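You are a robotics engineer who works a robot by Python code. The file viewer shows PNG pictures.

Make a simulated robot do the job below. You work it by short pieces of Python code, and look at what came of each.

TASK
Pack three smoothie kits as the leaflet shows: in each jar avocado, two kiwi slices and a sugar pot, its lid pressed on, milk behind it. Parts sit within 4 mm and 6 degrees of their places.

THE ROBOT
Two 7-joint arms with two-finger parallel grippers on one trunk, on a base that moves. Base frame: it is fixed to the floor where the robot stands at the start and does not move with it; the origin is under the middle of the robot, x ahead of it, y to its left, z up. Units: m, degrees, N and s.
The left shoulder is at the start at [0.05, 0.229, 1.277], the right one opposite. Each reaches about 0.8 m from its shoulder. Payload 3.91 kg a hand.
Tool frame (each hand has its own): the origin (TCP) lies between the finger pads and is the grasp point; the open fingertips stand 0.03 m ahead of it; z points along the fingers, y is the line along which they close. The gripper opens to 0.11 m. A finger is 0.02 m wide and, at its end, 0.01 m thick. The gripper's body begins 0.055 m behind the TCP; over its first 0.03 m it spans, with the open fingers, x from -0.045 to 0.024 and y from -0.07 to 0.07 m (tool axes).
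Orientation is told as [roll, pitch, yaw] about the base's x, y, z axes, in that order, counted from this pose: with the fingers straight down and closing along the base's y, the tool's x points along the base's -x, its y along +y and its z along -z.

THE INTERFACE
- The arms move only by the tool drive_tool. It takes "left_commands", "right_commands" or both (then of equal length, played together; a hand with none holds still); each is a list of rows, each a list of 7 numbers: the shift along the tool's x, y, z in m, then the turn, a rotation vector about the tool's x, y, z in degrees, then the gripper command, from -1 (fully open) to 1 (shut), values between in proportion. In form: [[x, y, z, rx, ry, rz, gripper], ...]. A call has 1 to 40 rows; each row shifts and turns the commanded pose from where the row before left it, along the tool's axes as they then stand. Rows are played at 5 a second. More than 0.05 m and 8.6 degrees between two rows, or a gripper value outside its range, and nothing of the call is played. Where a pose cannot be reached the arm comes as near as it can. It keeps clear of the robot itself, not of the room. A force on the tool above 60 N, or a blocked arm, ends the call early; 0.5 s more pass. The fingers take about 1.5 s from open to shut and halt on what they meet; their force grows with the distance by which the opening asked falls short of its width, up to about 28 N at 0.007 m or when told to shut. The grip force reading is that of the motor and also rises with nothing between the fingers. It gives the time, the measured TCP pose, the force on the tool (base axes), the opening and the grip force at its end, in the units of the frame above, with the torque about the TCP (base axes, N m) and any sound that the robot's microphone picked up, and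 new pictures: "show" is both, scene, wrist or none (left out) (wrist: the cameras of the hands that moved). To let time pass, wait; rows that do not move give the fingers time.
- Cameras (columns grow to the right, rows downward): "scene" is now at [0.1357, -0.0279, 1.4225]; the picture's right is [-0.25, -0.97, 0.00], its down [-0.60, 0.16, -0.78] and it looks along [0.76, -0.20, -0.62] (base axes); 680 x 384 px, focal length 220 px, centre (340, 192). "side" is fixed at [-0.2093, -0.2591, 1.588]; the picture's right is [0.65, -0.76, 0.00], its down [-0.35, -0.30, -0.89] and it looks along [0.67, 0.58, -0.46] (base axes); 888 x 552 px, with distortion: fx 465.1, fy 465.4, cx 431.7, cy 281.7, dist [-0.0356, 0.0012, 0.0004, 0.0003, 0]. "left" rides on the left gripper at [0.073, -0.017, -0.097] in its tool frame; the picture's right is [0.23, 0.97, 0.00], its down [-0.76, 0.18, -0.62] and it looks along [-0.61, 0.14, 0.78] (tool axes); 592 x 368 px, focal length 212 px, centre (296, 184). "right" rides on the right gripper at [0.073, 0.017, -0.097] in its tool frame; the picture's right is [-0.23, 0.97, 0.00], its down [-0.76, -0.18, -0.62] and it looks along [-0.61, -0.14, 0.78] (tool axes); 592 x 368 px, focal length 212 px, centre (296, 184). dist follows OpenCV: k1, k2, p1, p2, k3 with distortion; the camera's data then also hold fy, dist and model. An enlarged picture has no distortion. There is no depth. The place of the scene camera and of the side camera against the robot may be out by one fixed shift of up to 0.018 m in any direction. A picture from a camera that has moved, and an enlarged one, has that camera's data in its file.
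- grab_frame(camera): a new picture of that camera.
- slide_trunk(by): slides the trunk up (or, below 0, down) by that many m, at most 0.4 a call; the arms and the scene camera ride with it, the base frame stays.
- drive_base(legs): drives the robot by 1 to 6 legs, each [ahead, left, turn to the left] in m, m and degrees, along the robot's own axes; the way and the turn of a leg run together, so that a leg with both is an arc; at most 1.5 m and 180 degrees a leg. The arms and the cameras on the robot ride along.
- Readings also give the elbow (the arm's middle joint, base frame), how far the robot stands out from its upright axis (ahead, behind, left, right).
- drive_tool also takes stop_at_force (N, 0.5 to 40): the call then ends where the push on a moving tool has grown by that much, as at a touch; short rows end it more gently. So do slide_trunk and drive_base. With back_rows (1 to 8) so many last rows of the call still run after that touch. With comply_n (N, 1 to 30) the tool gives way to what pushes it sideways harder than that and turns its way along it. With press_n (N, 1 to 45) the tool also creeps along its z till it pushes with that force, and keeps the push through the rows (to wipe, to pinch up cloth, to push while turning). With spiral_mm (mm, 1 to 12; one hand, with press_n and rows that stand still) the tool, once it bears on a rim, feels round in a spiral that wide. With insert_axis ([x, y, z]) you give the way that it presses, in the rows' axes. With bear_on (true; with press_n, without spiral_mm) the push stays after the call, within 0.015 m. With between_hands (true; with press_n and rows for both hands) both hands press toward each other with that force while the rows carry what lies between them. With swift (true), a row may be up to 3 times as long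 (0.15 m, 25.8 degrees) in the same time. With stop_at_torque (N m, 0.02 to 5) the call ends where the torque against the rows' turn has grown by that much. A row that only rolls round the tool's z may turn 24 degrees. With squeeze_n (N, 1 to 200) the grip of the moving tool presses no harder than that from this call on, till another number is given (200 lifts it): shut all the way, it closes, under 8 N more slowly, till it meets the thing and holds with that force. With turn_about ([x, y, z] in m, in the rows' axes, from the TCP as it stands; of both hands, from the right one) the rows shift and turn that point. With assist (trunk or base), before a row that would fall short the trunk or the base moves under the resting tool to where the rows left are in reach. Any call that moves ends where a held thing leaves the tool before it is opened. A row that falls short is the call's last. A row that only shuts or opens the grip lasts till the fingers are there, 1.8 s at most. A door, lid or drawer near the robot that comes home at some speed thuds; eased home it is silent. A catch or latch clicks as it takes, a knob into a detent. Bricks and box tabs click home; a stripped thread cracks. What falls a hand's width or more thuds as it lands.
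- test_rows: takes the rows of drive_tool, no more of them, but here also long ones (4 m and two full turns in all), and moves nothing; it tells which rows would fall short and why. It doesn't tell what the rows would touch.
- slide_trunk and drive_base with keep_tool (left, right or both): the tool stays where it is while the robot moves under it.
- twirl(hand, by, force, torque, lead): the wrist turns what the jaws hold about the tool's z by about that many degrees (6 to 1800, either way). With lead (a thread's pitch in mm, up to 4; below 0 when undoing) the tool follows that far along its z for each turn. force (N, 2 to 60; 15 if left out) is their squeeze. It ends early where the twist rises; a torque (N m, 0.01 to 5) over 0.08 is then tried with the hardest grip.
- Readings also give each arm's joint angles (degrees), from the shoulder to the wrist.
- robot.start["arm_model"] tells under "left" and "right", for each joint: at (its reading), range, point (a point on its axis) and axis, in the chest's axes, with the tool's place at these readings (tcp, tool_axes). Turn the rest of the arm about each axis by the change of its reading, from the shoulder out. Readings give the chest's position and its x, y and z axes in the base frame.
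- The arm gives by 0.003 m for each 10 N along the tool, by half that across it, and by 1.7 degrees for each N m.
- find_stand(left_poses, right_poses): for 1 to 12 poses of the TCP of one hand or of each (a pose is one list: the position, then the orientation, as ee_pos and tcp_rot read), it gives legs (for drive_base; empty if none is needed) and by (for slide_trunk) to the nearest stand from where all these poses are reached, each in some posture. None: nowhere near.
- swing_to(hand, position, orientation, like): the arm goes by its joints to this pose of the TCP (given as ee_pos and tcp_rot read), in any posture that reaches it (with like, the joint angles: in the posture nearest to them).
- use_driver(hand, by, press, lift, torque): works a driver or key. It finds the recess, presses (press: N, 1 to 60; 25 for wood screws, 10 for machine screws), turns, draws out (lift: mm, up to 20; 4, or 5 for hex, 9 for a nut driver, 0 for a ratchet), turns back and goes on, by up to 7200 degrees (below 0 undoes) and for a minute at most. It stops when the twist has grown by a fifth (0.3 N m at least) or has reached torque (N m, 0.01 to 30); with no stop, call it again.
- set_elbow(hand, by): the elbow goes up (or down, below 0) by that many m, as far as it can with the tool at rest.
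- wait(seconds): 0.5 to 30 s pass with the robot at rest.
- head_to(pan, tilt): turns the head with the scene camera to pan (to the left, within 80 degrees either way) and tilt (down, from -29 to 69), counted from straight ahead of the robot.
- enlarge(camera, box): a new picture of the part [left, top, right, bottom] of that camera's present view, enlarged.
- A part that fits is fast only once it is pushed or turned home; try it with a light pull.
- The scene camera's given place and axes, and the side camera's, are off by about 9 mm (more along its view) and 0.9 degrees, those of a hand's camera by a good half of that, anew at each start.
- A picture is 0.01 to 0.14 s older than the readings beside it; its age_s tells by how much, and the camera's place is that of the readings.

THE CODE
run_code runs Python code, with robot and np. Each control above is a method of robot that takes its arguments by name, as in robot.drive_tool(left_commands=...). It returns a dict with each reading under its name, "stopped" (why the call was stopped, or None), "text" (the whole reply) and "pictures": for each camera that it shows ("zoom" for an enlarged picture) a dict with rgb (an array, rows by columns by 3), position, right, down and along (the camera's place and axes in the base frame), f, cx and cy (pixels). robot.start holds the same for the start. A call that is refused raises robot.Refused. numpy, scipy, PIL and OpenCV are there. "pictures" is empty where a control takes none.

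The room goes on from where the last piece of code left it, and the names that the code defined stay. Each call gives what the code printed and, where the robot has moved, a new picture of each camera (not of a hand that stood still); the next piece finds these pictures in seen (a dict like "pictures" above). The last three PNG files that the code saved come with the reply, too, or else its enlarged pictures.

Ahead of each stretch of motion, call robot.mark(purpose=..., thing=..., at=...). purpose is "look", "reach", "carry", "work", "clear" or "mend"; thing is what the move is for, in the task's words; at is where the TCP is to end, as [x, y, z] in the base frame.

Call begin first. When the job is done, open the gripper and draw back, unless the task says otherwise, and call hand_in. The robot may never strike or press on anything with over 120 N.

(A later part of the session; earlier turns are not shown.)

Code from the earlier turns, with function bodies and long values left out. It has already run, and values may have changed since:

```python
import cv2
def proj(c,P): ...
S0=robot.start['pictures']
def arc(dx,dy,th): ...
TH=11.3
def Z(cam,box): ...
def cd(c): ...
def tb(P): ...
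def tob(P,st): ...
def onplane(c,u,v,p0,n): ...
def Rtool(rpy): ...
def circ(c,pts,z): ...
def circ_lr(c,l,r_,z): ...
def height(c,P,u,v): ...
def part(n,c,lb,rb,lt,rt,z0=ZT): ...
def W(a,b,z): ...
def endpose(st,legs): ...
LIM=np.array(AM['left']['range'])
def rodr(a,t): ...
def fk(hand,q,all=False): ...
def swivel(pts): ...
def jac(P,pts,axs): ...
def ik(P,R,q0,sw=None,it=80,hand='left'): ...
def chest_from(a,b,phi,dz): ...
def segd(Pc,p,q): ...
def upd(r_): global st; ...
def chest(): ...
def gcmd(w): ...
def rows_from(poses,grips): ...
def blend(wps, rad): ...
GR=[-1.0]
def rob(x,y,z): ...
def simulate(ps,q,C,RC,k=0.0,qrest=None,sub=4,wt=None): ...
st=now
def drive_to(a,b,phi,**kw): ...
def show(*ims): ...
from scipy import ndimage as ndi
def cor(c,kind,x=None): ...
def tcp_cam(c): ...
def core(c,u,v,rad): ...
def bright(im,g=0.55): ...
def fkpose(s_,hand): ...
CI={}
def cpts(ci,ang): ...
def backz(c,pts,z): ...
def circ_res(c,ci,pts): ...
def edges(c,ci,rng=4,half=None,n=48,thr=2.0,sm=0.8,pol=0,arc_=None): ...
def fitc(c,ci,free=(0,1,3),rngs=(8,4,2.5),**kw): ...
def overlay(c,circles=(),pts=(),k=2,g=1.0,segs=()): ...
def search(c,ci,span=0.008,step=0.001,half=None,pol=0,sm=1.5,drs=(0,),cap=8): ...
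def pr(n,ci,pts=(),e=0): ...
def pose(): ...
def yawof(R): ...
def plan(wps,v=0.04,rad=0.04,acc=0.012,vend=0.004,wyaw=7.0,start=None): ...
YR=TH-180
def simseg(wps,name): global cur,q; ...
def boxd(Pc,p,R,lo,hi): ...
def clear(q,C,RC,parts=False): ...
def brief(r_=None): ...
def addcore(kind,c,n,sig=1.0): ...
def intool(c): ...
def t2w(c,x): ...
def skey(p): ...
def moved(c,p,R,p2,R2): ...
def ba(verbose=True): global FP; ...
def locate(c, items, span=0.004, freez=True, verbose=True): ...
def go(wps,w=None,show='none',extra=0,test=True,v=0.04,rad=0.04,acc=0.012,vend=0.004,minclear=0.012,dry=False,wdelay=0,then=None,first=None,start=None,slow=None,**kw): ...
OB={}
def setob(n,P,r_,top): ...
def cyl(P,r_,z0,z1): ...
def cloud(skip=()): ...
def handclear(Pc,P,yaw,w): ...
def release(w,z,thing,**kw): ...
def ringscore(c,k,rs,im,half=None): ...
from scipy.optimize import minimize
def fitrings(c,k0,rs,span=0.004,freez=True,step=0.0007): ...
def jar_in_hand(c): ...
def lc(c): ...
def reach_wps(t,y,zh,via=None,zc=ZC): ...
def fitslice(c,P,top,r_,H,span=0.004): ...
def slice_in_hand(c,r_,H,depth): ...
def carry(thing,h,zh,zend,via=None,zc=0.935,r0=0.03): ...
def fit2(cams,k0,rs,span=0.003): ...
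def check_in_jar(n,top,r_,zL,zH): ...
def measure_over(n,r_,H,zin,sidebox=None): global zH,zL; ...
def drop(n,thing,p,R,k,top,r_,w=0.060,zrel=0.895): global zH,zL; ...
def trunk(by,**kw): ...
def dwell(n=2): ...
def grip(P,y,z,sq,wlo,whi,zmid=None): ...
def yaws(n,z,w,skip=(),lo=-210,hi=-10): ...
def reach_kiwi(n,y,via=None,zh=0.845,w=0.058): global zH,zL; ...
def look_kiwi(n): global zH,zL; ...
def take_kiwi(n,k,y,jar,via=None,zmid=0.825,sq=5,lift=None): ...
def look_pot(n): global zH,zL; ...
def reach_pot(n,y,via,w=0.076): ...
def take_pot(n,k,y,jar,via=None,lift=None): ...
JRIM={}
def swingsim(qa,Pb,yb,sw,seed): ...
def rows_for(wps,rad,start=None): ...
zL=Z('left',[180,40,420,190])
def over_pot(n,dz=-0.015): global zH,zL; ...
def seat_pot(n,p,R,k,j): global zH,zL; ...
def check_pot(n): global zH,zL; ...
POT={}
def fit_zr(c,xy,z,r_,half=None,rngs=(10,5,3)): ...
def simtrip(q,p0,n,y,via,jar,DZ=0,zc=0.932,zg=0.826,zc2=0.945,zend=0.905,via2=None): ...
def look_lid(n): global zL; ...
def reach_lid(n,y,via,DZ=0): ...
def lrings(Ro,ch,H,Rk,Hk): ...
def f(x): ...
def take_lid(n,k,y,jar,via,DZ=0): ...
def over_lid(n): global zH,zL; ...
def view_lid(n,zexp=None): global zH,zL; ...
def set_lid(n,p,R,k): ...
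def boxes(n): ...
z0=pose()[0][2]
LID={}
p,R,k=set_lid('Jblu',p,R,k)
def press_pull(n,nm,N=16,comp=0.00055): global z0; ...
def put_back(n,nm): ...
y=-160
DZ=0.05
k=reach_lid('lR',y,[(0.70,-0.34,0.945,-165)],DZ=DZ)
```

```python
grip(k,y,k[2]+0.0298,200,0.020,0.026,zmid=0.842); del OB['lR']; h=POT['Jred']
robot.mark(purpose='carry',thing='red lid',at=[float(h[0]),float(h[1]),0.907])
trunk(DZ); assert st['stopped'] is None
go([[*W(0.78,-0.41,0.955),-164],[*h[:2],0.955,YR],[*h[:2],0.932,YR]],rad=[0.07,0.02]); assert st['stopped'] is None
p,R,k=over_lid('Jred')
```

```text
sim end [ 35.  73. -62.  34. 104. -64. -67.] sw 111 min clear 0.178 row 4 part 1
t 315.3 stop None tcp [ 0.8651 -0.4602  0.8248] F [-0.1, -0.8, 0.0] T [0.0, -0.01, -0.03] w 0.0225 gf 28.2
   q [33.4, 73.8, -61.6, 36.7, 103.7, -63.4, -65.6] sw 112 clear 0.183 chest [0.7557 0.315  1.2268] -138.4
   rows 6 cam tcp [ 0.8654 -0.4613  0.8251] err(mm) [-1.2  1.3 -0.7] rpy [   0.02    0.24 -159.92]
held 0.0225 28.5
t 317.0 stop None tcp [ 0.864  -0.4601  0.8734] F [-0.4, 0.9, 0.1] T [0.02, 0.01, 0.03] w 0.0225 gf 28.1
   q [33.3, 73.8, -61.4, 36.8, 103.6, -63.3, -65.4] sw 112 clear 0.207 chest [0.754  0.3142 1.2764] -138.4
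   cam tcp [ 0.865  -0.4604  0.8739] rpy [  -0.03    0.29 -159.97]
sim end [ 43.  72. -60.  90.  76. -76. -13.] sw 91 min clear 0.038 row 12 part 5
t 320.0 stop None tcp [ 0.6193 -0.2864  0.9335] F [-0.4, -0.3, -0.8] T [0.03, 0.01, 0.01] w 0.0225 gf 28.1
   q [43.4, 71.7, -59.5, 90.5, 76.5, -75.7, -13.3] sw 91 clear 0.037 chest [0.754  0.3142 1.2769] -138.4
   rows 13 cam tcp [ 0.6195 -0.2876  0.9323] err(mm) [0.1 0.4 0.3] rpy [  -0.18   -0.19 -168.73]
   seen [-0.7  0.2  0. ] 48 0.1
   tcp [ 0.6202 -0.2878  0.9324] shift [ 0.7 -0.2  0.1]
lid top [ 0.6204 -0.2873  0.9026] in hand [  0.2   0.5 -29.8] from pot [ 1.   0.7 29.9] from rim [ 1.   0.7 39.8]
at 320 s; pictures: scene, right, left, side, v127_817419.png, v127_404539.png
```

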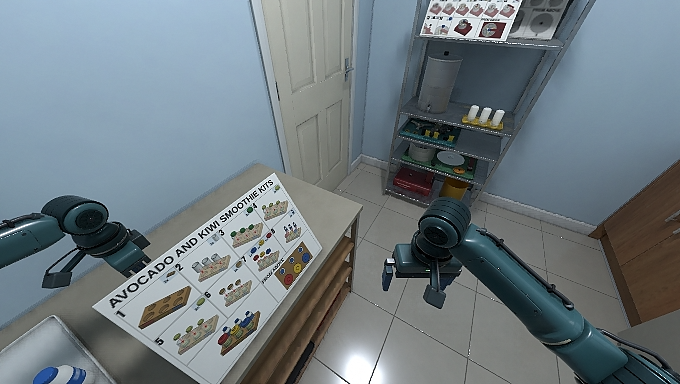

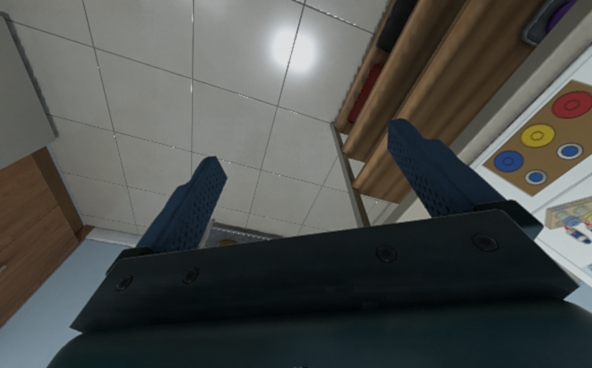

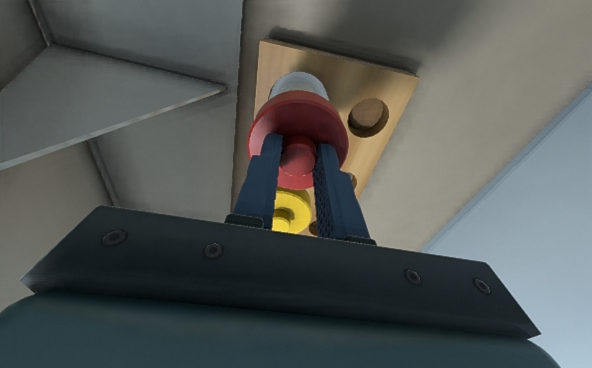

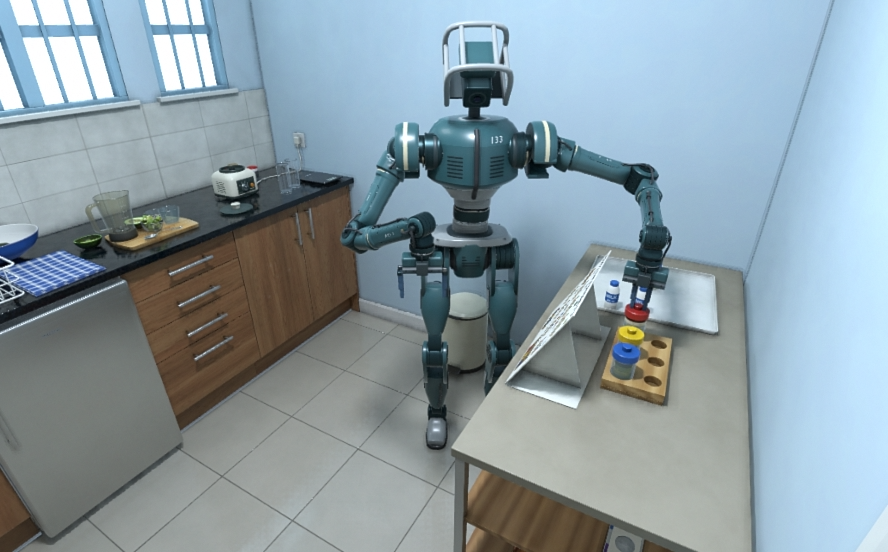

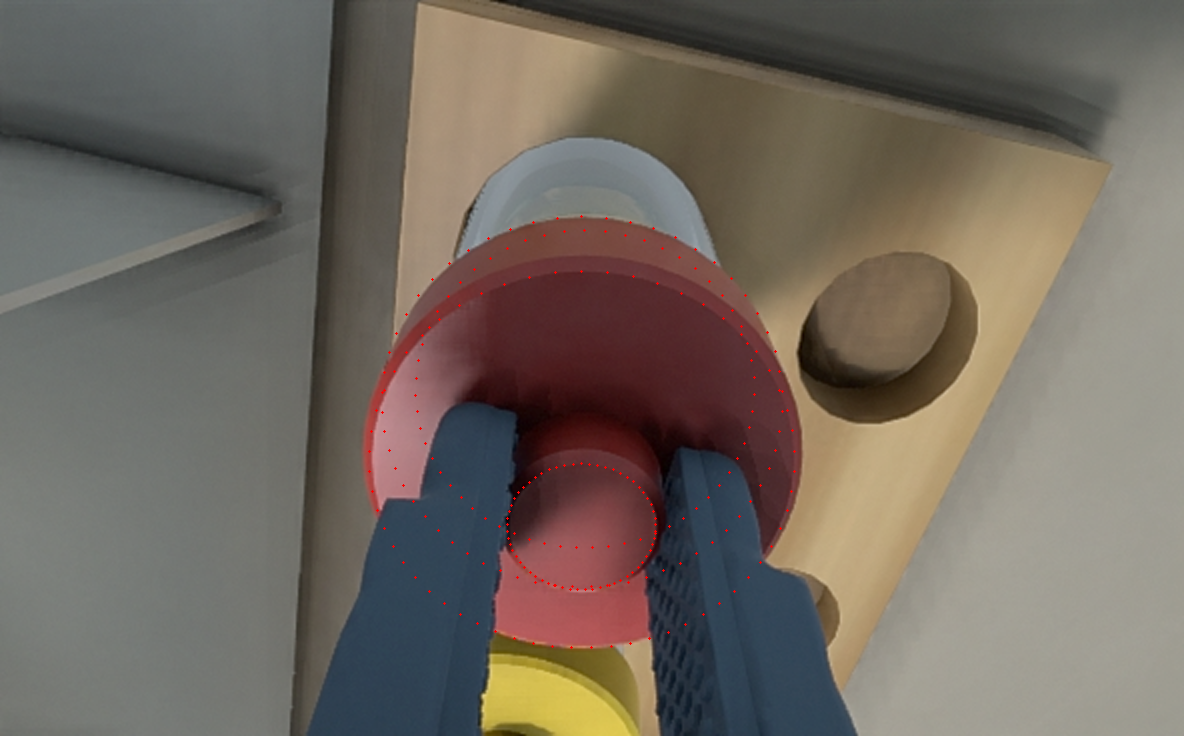

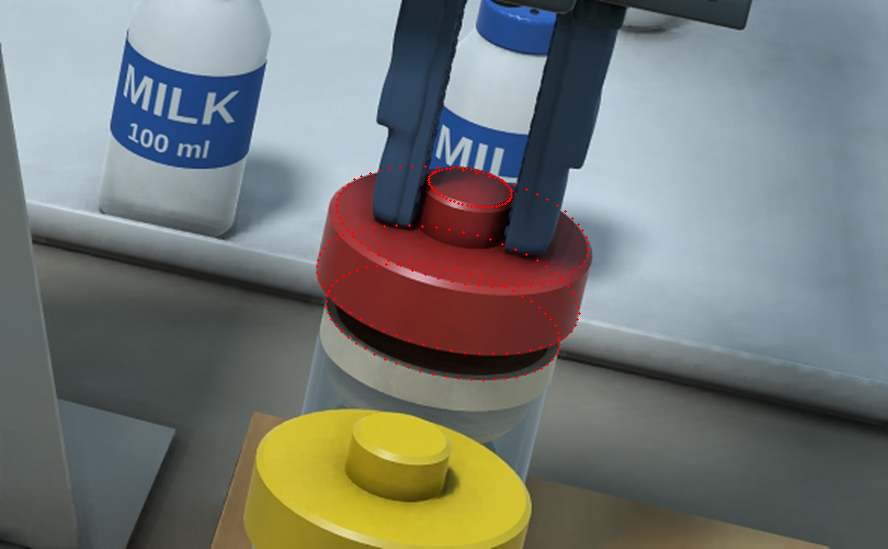

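```python
def set_lid(n,p,R,k):
    c=(POT[n]*2+JRIM[n])/3; off=Rtool([0,0,YR])@(R.T@(k-p)); tgt=c[:2]-off[:2]
    go([[*tgt,p[2]-0.004,YR]],start=(p,R),v=0.004,acc=0.004,vend=0.004,slow=(0.8762-off[2]-0.004,0.003),stop_at_force=5)
    return view_lid(n)
p,R,k=set_lid('Jred',p,R,k)
```

```text
sim end [ 41.  69. -61.  87.  75. -72. -14.] sw 92 min clear 0.038 row 0 part 5
t 323.0 stop stopped in row 11 (left hand): the force on the tool changed by as much as was asked; the commanded pose now lies on the row's line, as far along as the tool got tcp [ 0.6193 -0.2868  0.9083] F [0.4, 0.8, 1.2] T [0.02, -0.02, -0.01] w 0.0225 gf 28.0
   q [41.6, 69.4, -60.4, 87.8, 74.5, -73.1, -13.6] sw 92 clear 0.039 chest [0.754  0.3144 1.2769] -138.4
   >> heard: snap
   >> stopped in row 11 (left hand): the force on the tool changed by as much as was asked; the commanded pose now lies on the row's line, as far along as the tool got
   rows 11 cam tcp [ 0.6196 -0.2869  0.9063] err(mm) [0.4 1.5 4.4] rpy [   0.2     0.06 -168.64]
tcp [ 0.6195 -0.2879  0.9063] lid top [ 0.6196 -0.2876  0.8763] in hand [  0.1   0.3 -30. ] from pot [0.2 0.4 3.6] from rim [ 0.2  0.4 13.5]
at 323 s; pictures: scene, left, side, v128_108831.png
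```

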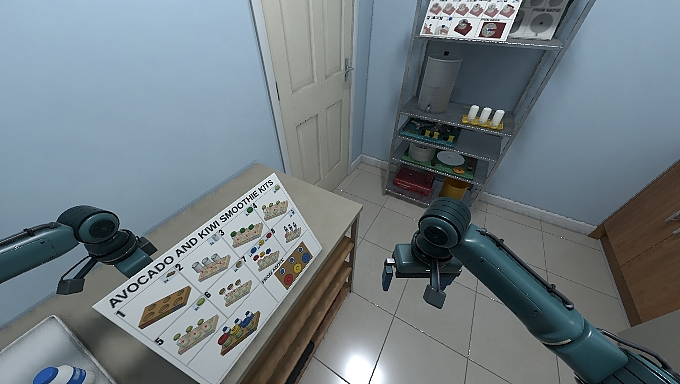

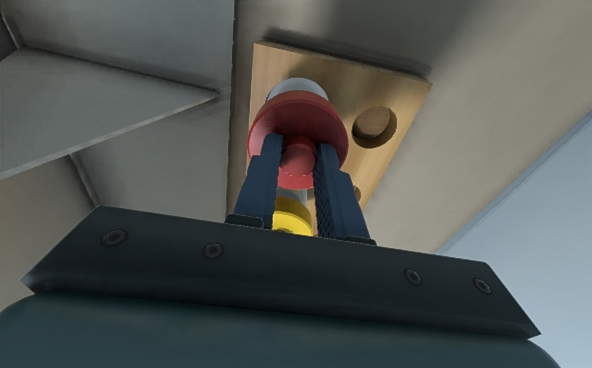

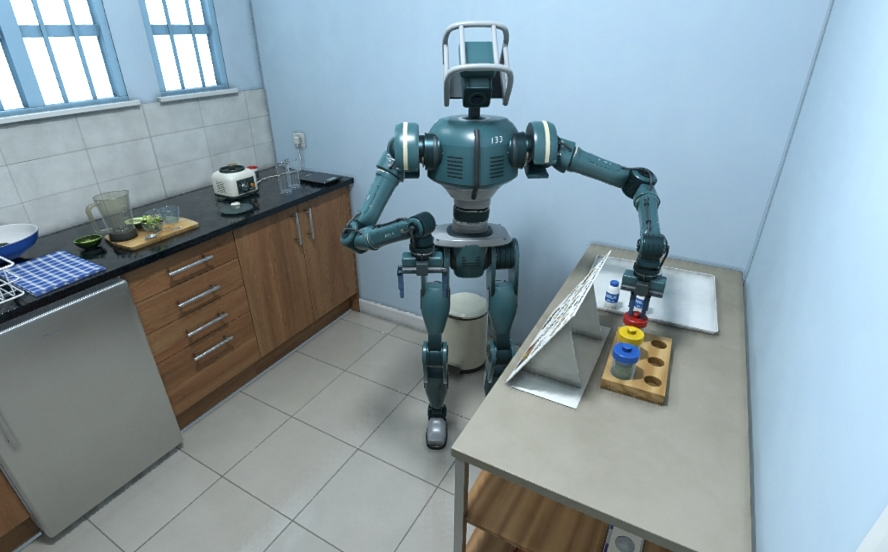

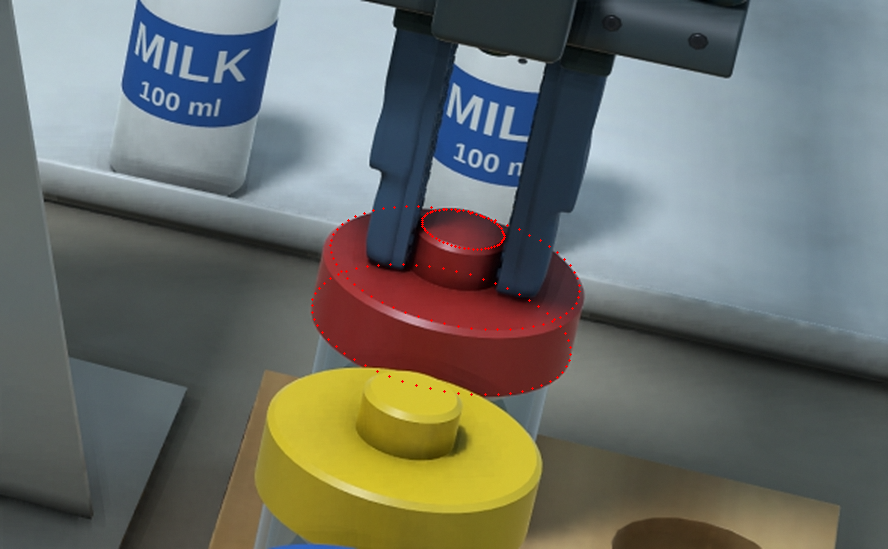

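```python
press_pull('Jred','red lid')
```

```text
t 323.9 stop None tcp [ 0.6189 -0.2871  0.9081] F [1.5, 1.4, 16.0] T [0.15, -0.11, 0.0] w 0.0225 gf 27.9
   q [41.5, 69.2, -60.3, 87.2, 74.6, -72.9, -13.9] sw 92 clear 0.039 chest [0.7561 0.3166 1.2767] -138.4
sank 0.07752592539200798
t 325.2 stop None tcp [ 0.6185 -0.2875  0.9112] F [-1.6, 0.3, -2.1] T [0.1, 0.12, 0.01] w 0.0225 gf 27.6
   q [41.6, 69.7, -60.0, 88.0, 75.0, -73.3, -13.9] sw 91 clear 0.041 chest [0.7557 0.313  1.2779] -138.4
rise 4.733518887117594
at 325 s; pictures: scene, left, side, v130_360489.png
```

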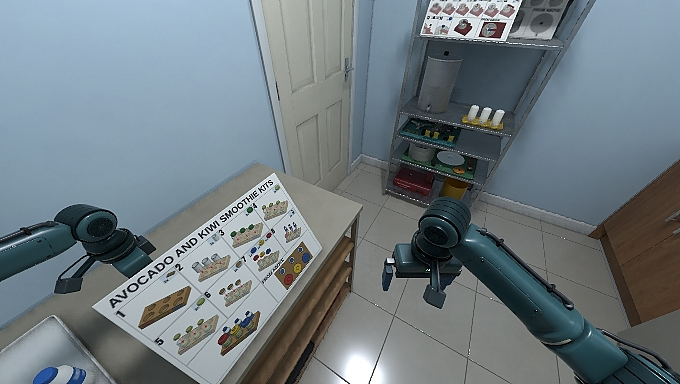

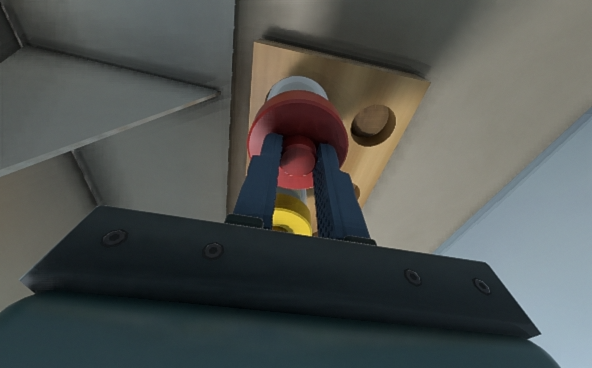

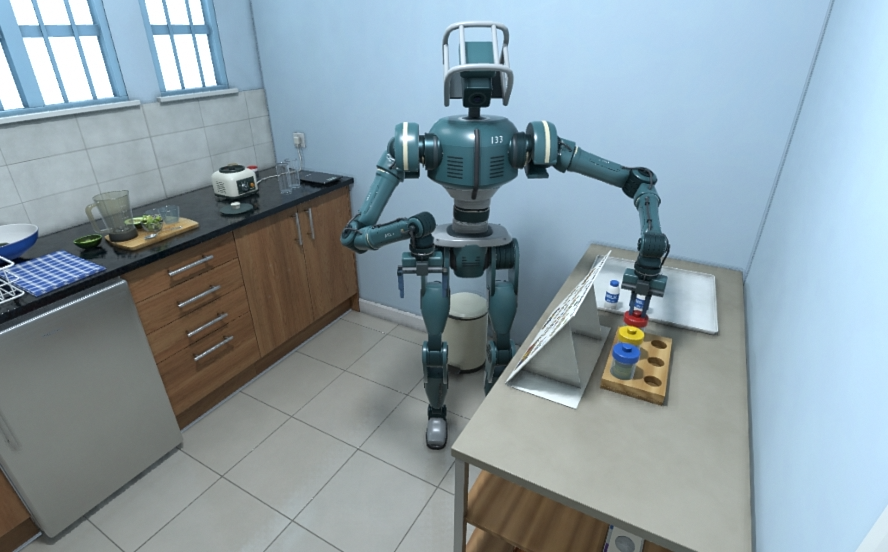

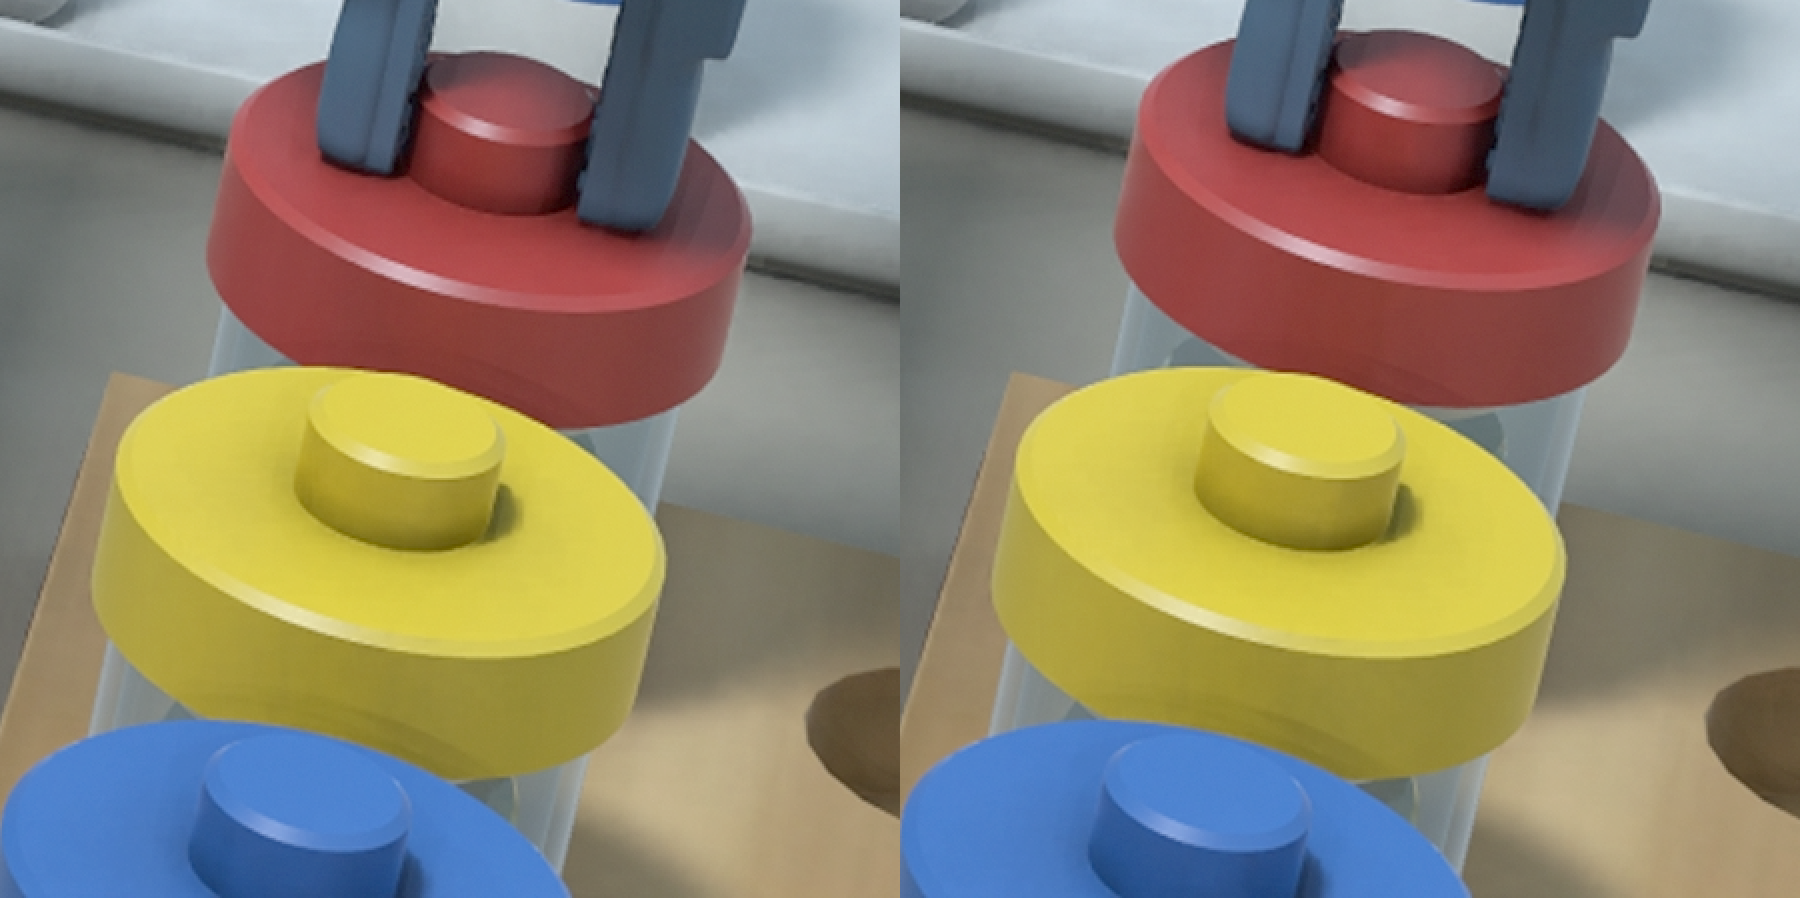

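```python
z0+=0.001
put_back('Jred','red lid')
zS=Z('scene',[215,290,275,360]); zS2=Z('scene',[262,205,322,260])
show(np.hstack([cv2.resize(zS['rgb'],None,fx=1.5,fy=1.5)[:570],cv2.resize(zS2['rgb'],None,fx=1.5,fy=1.5)[:570]]))
u,v=proj(cor(S0['side'],'side'),[*OB['m1'][0],0.825]); zM=Z('side',[int(u-32),int(v-20),int(u+32),int(v+20)]); show(zM['rgb'])
```

```text
t 325.8 stop None tcp [ 0.6197 -0.2873  0.9072] F [0.0, 0.7, 0.1] T [0.03, 0.07, -0.06] w 0.0225 gf 27.7
   q [41.3, 69.4, -60.1, 87.7, 74.6, -73.0, -13.8] sw 92 clear 0.040 chest [0.7557 0.3132 1.278 ] -138.4
rise -0.8142060531607376
released 0.0436 [0.1, 0.0, 0.3] None []
tcp [ 0.6197 -0.2886  0.9057] lid top [ 0.6194 -0.2878  0.8763] in hand [ -0.3   0.8 -29.4] from pot [0.  0.2 3.6] from rim [ 0.   0.2 13.5]
at 327 s; pictures: scene, left, side, v132_5261.png, v132_918368.png
```

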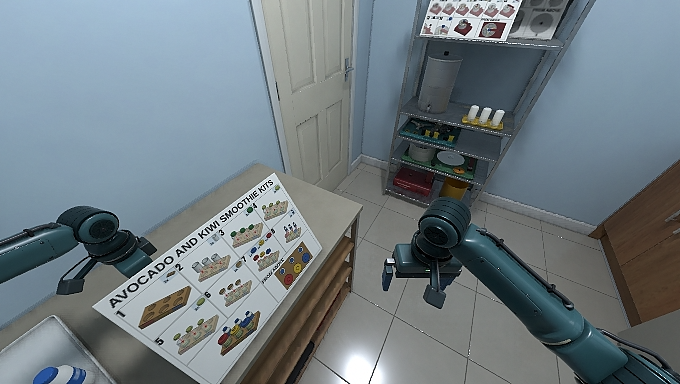

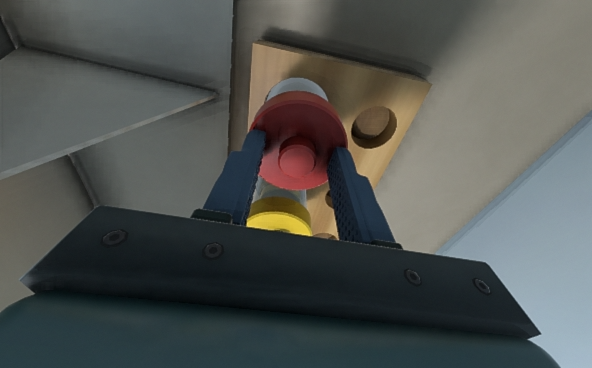

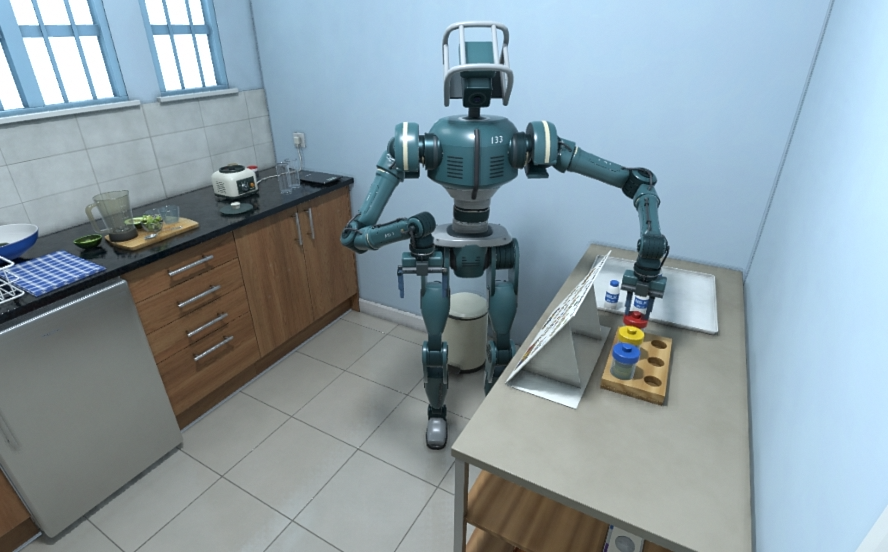

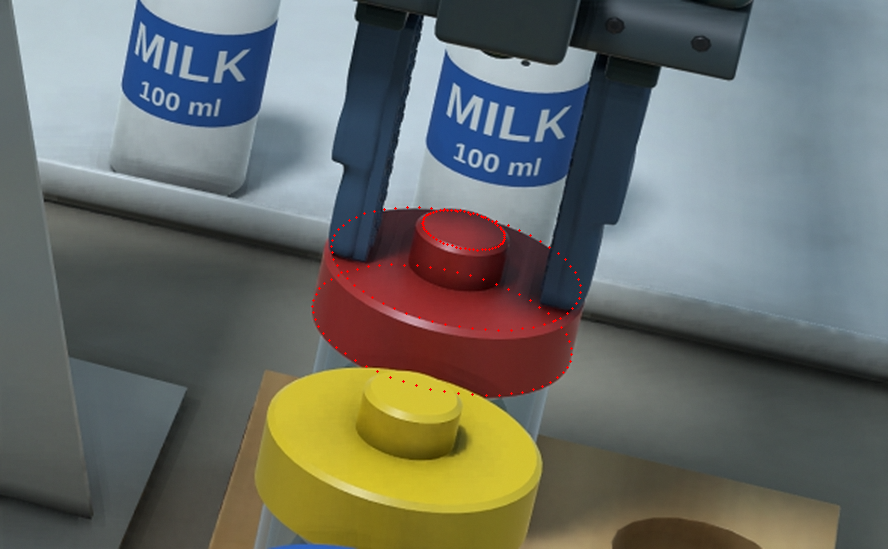

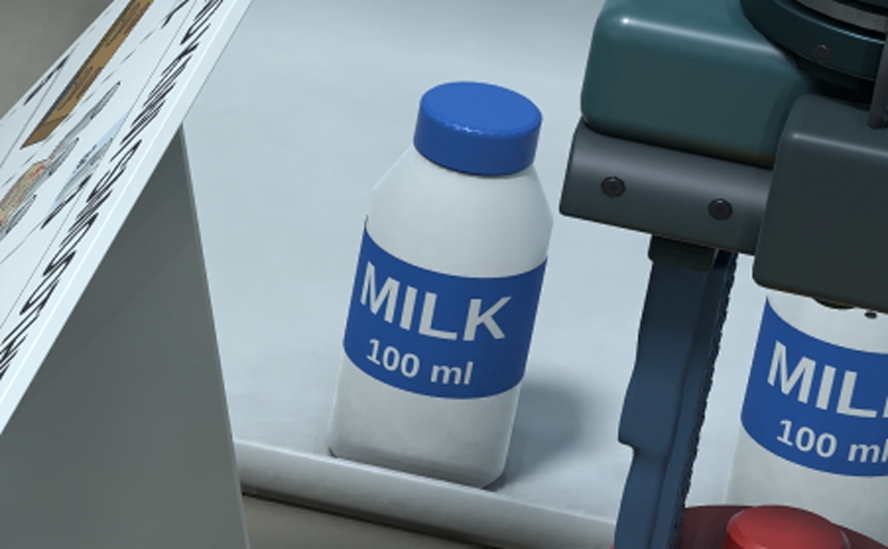

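```python
print(zS['rgb'].shape,zS2['rgb'].shape)
show(zS['rgb'],zS2['rgb'])
cs=cor(zM,'side'); t=OB['m1'][0]
def mrings(Rc,Hc,Rb,z1,z2): return [(Rc-0.0005,0,None),(Rc,-Hc,'near'),(Rb,-z1,'near'),(Rb,-z2,'near')]
ims=ndi.gaussian_filter(cs['rgb'].astype(float),(2,2,0)); k0=np.r_[t,0.872]
def f(x):
    x=x/1000; return -ringscore(cs,k0+np.r_[x[:2],0],mrings(*x[2:7]),ims)
best=None
for tr in range(25):
    x0=np.array([0,0,14,12,21,37,68])+np.random.randn(7)*[1,1,0.3,1,0.3,2,2]*(tr>0)
    s=minimize(f,x0,method='Nelder-Mead',options=dict(initial_simplex=np.vstack([x0,x0+0.7*np.eye(7)]),xatol=0.03,fatol=0.02,maxfev=500))
    if best is None or s.fun<best.fun: best=s
print(best.x.round(1),best.fun)
x=best.x/1000; MR=mrings(*x[2:7]); kk=k0+np.r_[x[:2],0]
show(overlay(cs,[[kk[0],kk[1],kk[2]+z,r_] for r_,z,_ in MR]+[[kk[0],kk[1],0.7757,0.021]],k=1.5))
```

```text
(384, 680, 3) (384, 680, 3)
[-0.9 -0.1 14.5 11.2 20.8 35.  68.9] -497.91006794510093
at 327 s; pictures: v132_140440.png, v132_68165.png, v132_91795.png
```

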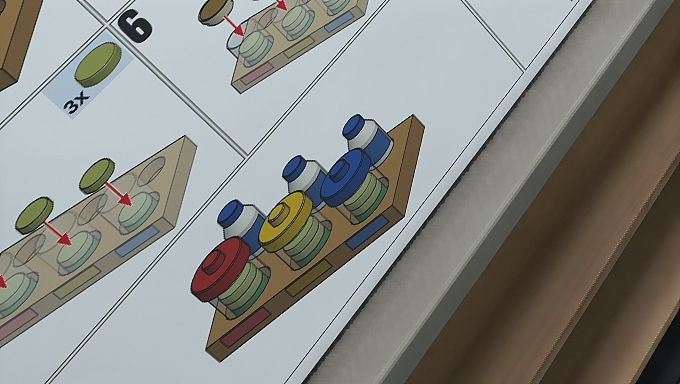

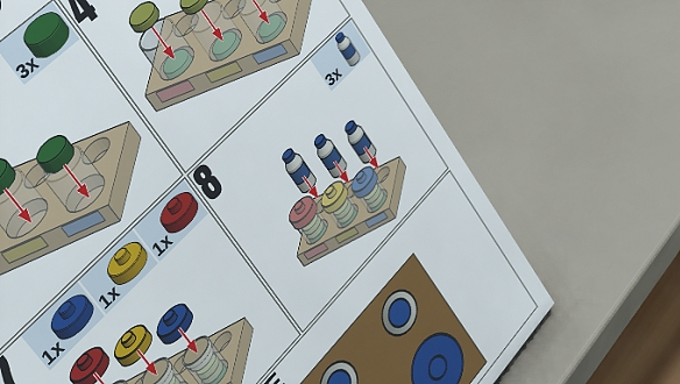

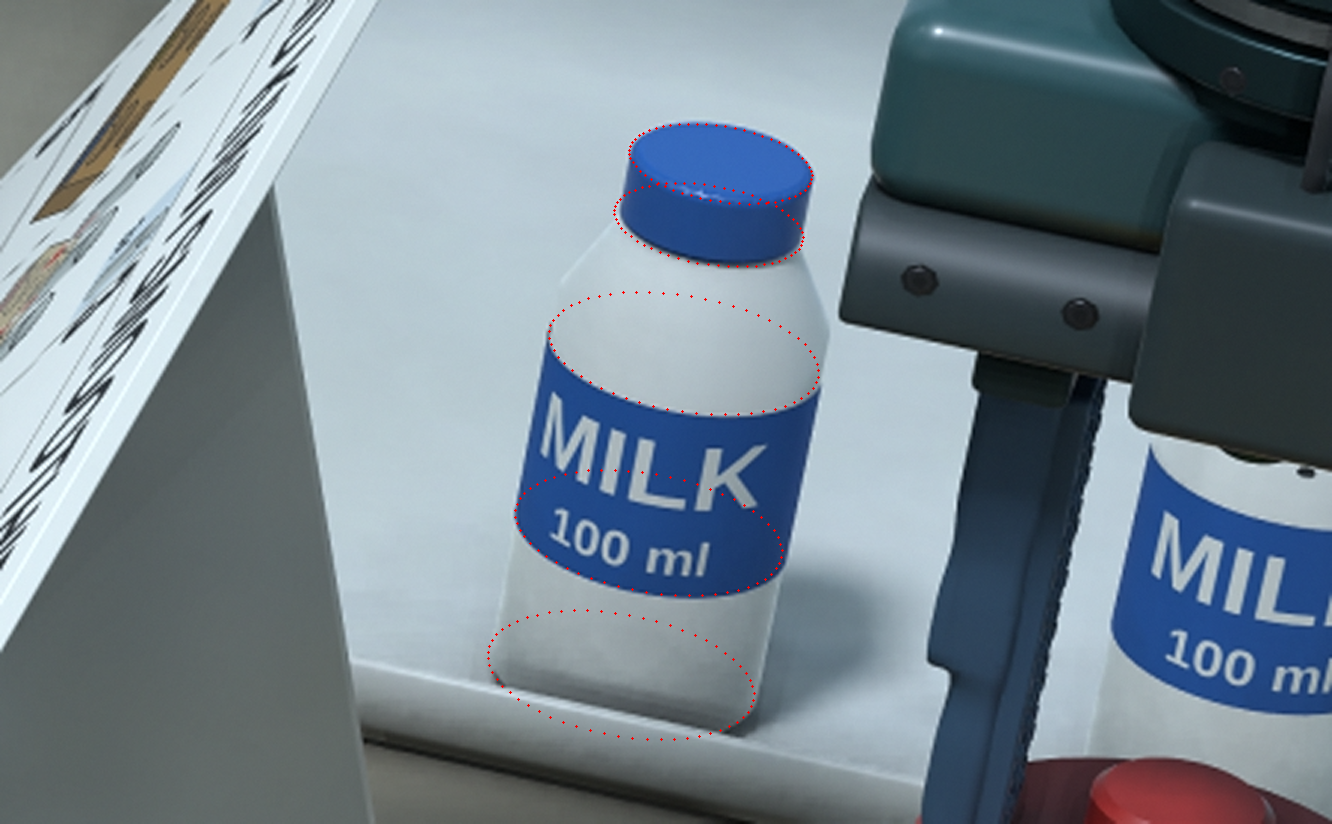

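```python
OB['m1'][0]=kk[:2].copy()
MR=[(0.0135,0,None),(0.014,-0.011,'near'),(0.0206,-0.035,'near'),(0.0206,-0.069,'near')]
JARS=np.concatenate([np.concatenate([cyl(LID[n],0.030,0.802,0.856),cyl(LID[n],0.0335,0.856,0.8763),cyl(LID[n],0.022,0.876,0.8763),cyl(LID[n],0.012,0.876,0.8885)]) for n in LID])
def bottle(P,z0=0.7757): return np.concatenate([cyl(P,0.0206,z0,z0+0.072),cyl(P,0.014,z0+0.072,z0+0.0965)])
for ym in (-215,-230,-245,-258.7):
    print(ym,[round(handclear(JARS,np.r_[CI['Myel'][:2],0.861],ym,w)*1000) for w in (0.041,0.056)],round(handclear(np.concatenate([bottle(CI['Mblu'],0.781),bottle(CI['Mred'],0.781)]),np.r_[CI['Myel'][:2],0.861],ym,0.056)*1000))
for n in ('m1','m2','m3'): yaws(n,0.856,0.058,lo=-270,hi=-160)
def seg(q,start,wps,rad,C,RC,lab):
    ps=plan(wps,0.04,rad,start=start); Q=simulate(ps,q,C,RC,sub=2); A=np.vstack([q,Q]); m=np.minimum(A-LIM[:,0],LIM[:,1]-A).min()
    cl=[clear(x,C,RC) for x in Q]; i=int(np.argmin(cl))
    print(lab,'end',Q[-1].round(),'margin %.0f'%m,'step %.0f'%np.abs(np.diff(A,axis=0)).max(),'|q6| %.0f'%np.abs(A[:,5]).min(),'sw %.0f'%swivel(fk('left',Q[-1],True)[2]),'cl %.3f part %d'%(cl[i],np.argmin(clear(Q[i],C,RC,True))),'n',len(ps))
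    return Q[-1],list(wps[-1])
YM=-235; C,RC=chest(); p,R=pose(); SH=W(-0.09,0,0)-W(0,0,0)
q=np.array(st['left_joint angles']); s=[*p,YR]; T=lambda n:OB[n][0]
q,s=seg(q,s,[[*p[:2],0.94,YR],[*T('m2'),0.94,YM],[*T('m2'),0.856,YM]],[0.02,0.025],C,RC,'reach m2')
h=CI['Mblu'][:3]-SH
q,s=seg(q,s,[[*T('m2'),0.925,YM],[*W(0.70,-0.372,0.925),YM],[*h[:2],0.925,YM]],[0.04,0.06],C,RC,'carry')
C=C+SH; s[:2]=CI['Mblu'][:2]
q,s=seg(q,s,[[*CI['Mblu'][:2],0.861,YM]],0.01,C,RC,'down')
for n,hn in (('m1','Myel'),('m3','Mred')):
    q,s=seg(q,s,[[*s[:2],0.935,YM],[*W(0.76,-0.33,0.935),YM],[*T(n),0.935,YM],[*T(n),0.856,YM]],[0.02,0.08,0.025],C,RC,'reach '+n)
    q,s=seg(q,s,[[*T(n),0.925,YM],[*W(0.75,-0.368,0.925),YM],[*CI[hn][:2],0.925,YM],[*CI[hn][:2],0.861,YM]],[0.04,0.07,0.025],C,RC,'carry '+hn)
```

```text
-215 [14, 12] 33
-230 [23, 23] 26
-245 [30, 31] 24
-258.7 [34, 34] 26
m1 [ 0.8215 -0.1911] -270:39 -260:39 -250:39 -240:39 -230:39 -220:39 -210:36 -200:29 -190:25 -180:23 -170:24 -160:24
m2 [ 0.8299 -0.283 ] -270:39 -260:39 -250:39 -240:39 -230:39 -220:39 -210:36 -200:29 -190:25 -180:23 -170:24 -160:24
m3 [ 1.0455 -0.3012] -270:146 -260:146 -250:143 -240:143 -230:144 -220:149 -210:152 -200:156 -190:157 -180:159 -170:160 -160:158
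reach m2 end [ 26.  94. -78.  96.  89. -38. -94.] margin 39 step 10 |q6| 38 sw 134 cl 0.033 part 5 n 16
carry end [ 59.  47. -62.  48.  72. -80. -99.] margin 35 step 7 |q6| 38 sw 77 cl 0.089 part 1 n 14
down end [  57.   40.  -62.   35.   72.  -72. -105.] margin 33 step 4 |q6| 72 sw 78 cl 0.048 part 1 n 5
reach m1 end [ 23. 105. -95. 112.  67. -20. -73.] margin 24 step 11 |q6| 20 sw 157 cl 0.052 part 1 n 19
carry Myel end [  45.   58.  -60.   59.   76.  -70. -100.] margin 26 step 12 |q6| 20 sw 88 cl 0.056 part 5 n 17
reach m3 end [  87.  112. -147.   60.  137.  -40. -172.] margin 0 step 10 |q6| 35 sw 147 cl 0.076 part 2 n 21
carry Mred end [  50.   74.  -83.   70.   91.  -57. -101.] margin 0 step 11 |q6| 40 sw 111 cl 0.100 part 2 n 18
at 327 s; pictures: none, as the robot has not moved
```

```python
YM=-225; ZG=0.856
def look_milk(n):
    global zL
    t=OB[n][0]; zL=Z('left',[170,60,430,250]); cc=cor(zL,'left'); rs=[(0.0206,-0.035,'near'),(0.0206,-0.069,'near'),(0.014,-0.011,'near')]
    k=fitrings(cc,[*t,0.872],rs,span=0.004,freez=False); p,R=tcp_cam(zL)
    print('milk',tb(k),'in tool',(R.T@(k-p)*1000).round(1))
    show(overlay(cc,[[k[0],k[1],k[2]+z,r_] for r_,z,_ in MR])); return k
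p,R=pose(); t=OB['m2'][0]
robot.mark(purpose='reach',thing='milk',at=[*map(float,t),ZG])
go([[*p[:2],0.94,YR],[*t,0.94,YM],[*t,0.905,YM],[*t,ZG+0.012,YM]],rad=[0.02,0.025,0.005],w=0.062,wdelay=3); assert st['stopped'] is None
k=look_milk('m2')
```

```text
sim end [ 26.  96. -78.  97.  90. -39. -84.] sw 134 min clear 0.033 row 4 part 5
t 330.1 stop None tcp [ 0.8304 -0.283   0.8681] F [0.1, -0.6, -0.2] T [-0.01, -0.01, 0.0] w 0.0615 gf 0.2
   q [24.5, 96.3, -75.8, 97.3, 90.0, -38.9, -84.7] sw 134 clear 0.109 chest [0.7557 0.3133 1.2779] -138.4
   rows 15 cam tcp [ 0.8294 -0.2826  0.8671] err(mm) [-0.5  0.4 -0.9] rpy [ -0.41   0.03 134.83]
milk [ 0.8275 -0.2837  0.872 ] in tool [-0.1  2.2 -4.9]
at 330 s; pictures: scene, left, side, v133_609162.png
```

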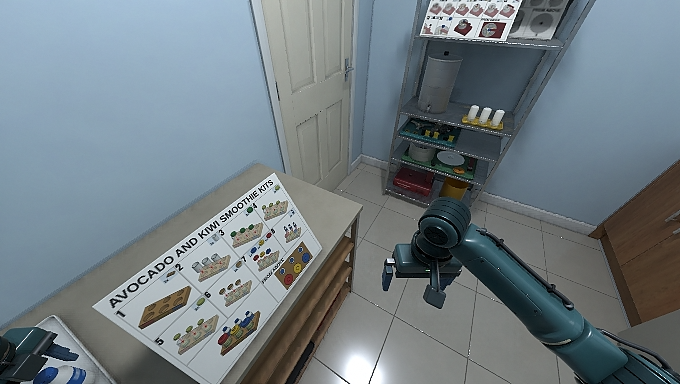

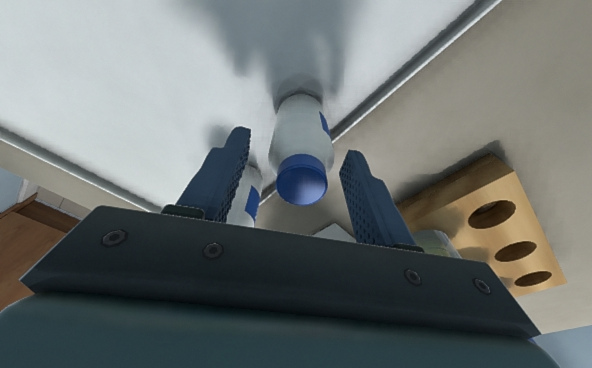

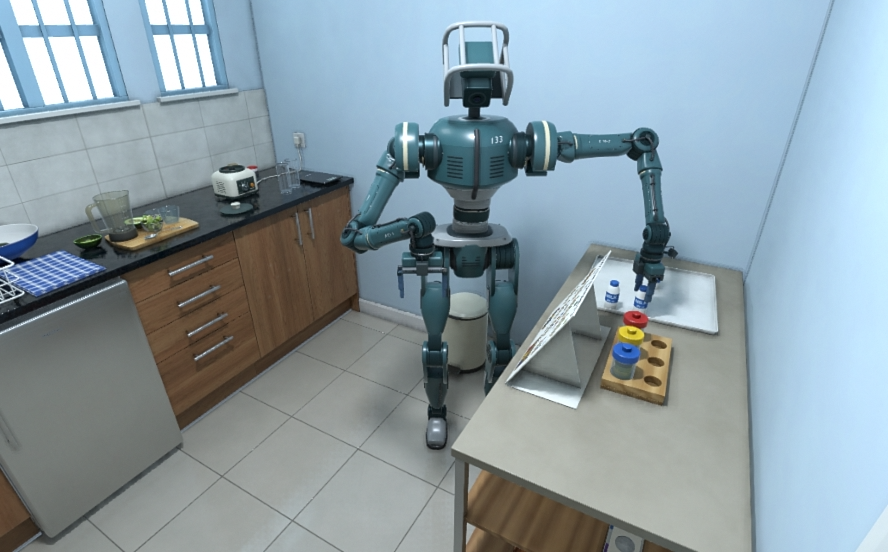

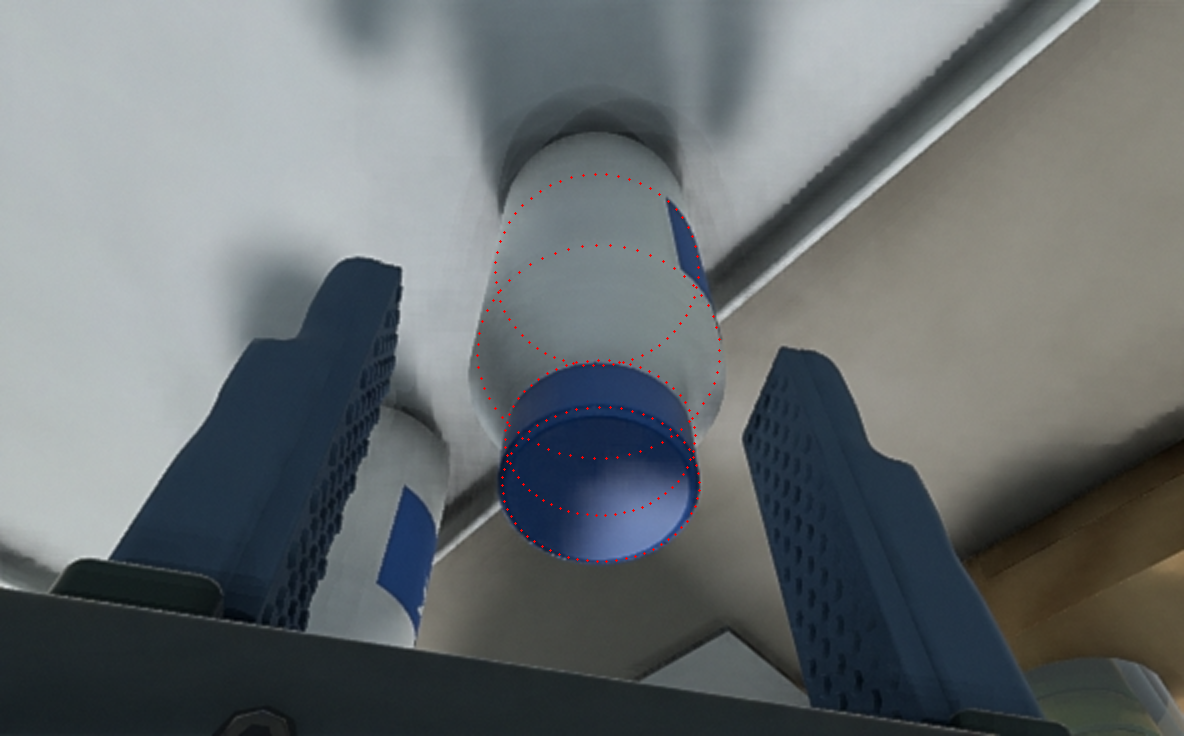

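```python
grip(k,YM,ZG,24,0.036,0.043); del OB['m2']
h=CI['Mblu']; robot.mark(purpose='carry',thing='milk',at=[float(h[0]),float(h[1]),0.861])
p,R=pose()
go([[*p[:2],0.925,YM],[*W(0.70,-0.376,0.93),YM],[*W(0.4368+0.09,-0.376,0.93),YM]],rad=[0.04,0.06]); assert st['stopped'] is None
x_,y_,h_=st['robot x, y, heading']; ab=tb([x_,y_,0]); print(ab)
drive_to(ab[0]-0.09,ab[1],TH-90-h_)
print(tb([*st['robot x, y, heading'][:2],0]),tb(pose()[0]),yawof(pose()[1]))
```

```text
sim end [ 24.  94. -76.  95.  89. -38. -84.] sw 134 min clear 0.107 row 1 part 3
t 331.8 stop None tcp [ 0.8273 -0.284   0.8576] F [0.7, -1.7, -0.4] T [-0.01, -0.01, 0.02] w 0.0411 gf 22.0
   q [24.1, 94.7, -76.1, 95.8, 89.5, -37.8, -84.6] sw 134 clear 0.108 chest [0.7558 0.3132 1.278 ] -138.4
   rows 4 cam tcp [ 0.8291 -0.2837  0.8571] err(mm) [1.6 0.  1.1] rpy [  0.11  -0.01 134.75]
held 0.0411 22.4
sim end [ 60.  46. -60.  46.  70. -81. -90.] sw 75 min clear 0.086 row 13 part 1
t 335.4 stop None tcp [ 0.5264 -0.3761  0.9309] F [0.7, 0.4, -1.0] T [0.0, -0.01, 0.02] w 0.0411 gf 22.1
   q [60.6, 46.7, -61.0, 46.2, 71.1, -81.0, -90.2] sw 76 clear 0.088 chest [0.756  0.3148 1.2769] -138.4
   rows 14 cam tcp [ 0.5266 -0.3779  0.9318] err(mm) [-0.2 -1.9  1.8] rpy [  0.18   0.04 135.26]
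[0.7584 0.3124 0.    ]
[0.07775060781663969, -0.045380015209919446, 0.0]
t 336.9 stop None tcp [ 0.4373 -0.3766  0.9304] F [0.1, -0.4, -1.2] T [0.0, -0.03, 0.0] w 0.0411 gf 22.1
   q [60.6, 46.7, -61.0, 46.2, 71.1, -80.9, -90.2] sw 76 clear 0.073 chest [0.6668 0.3151 1.2754] -138.6
[0.6642 0.3125 0.    ] [ 0.437  -0.3776  0.93  ] 135.28737329042357
at 337 s; pictures: scene, right, left, side
```

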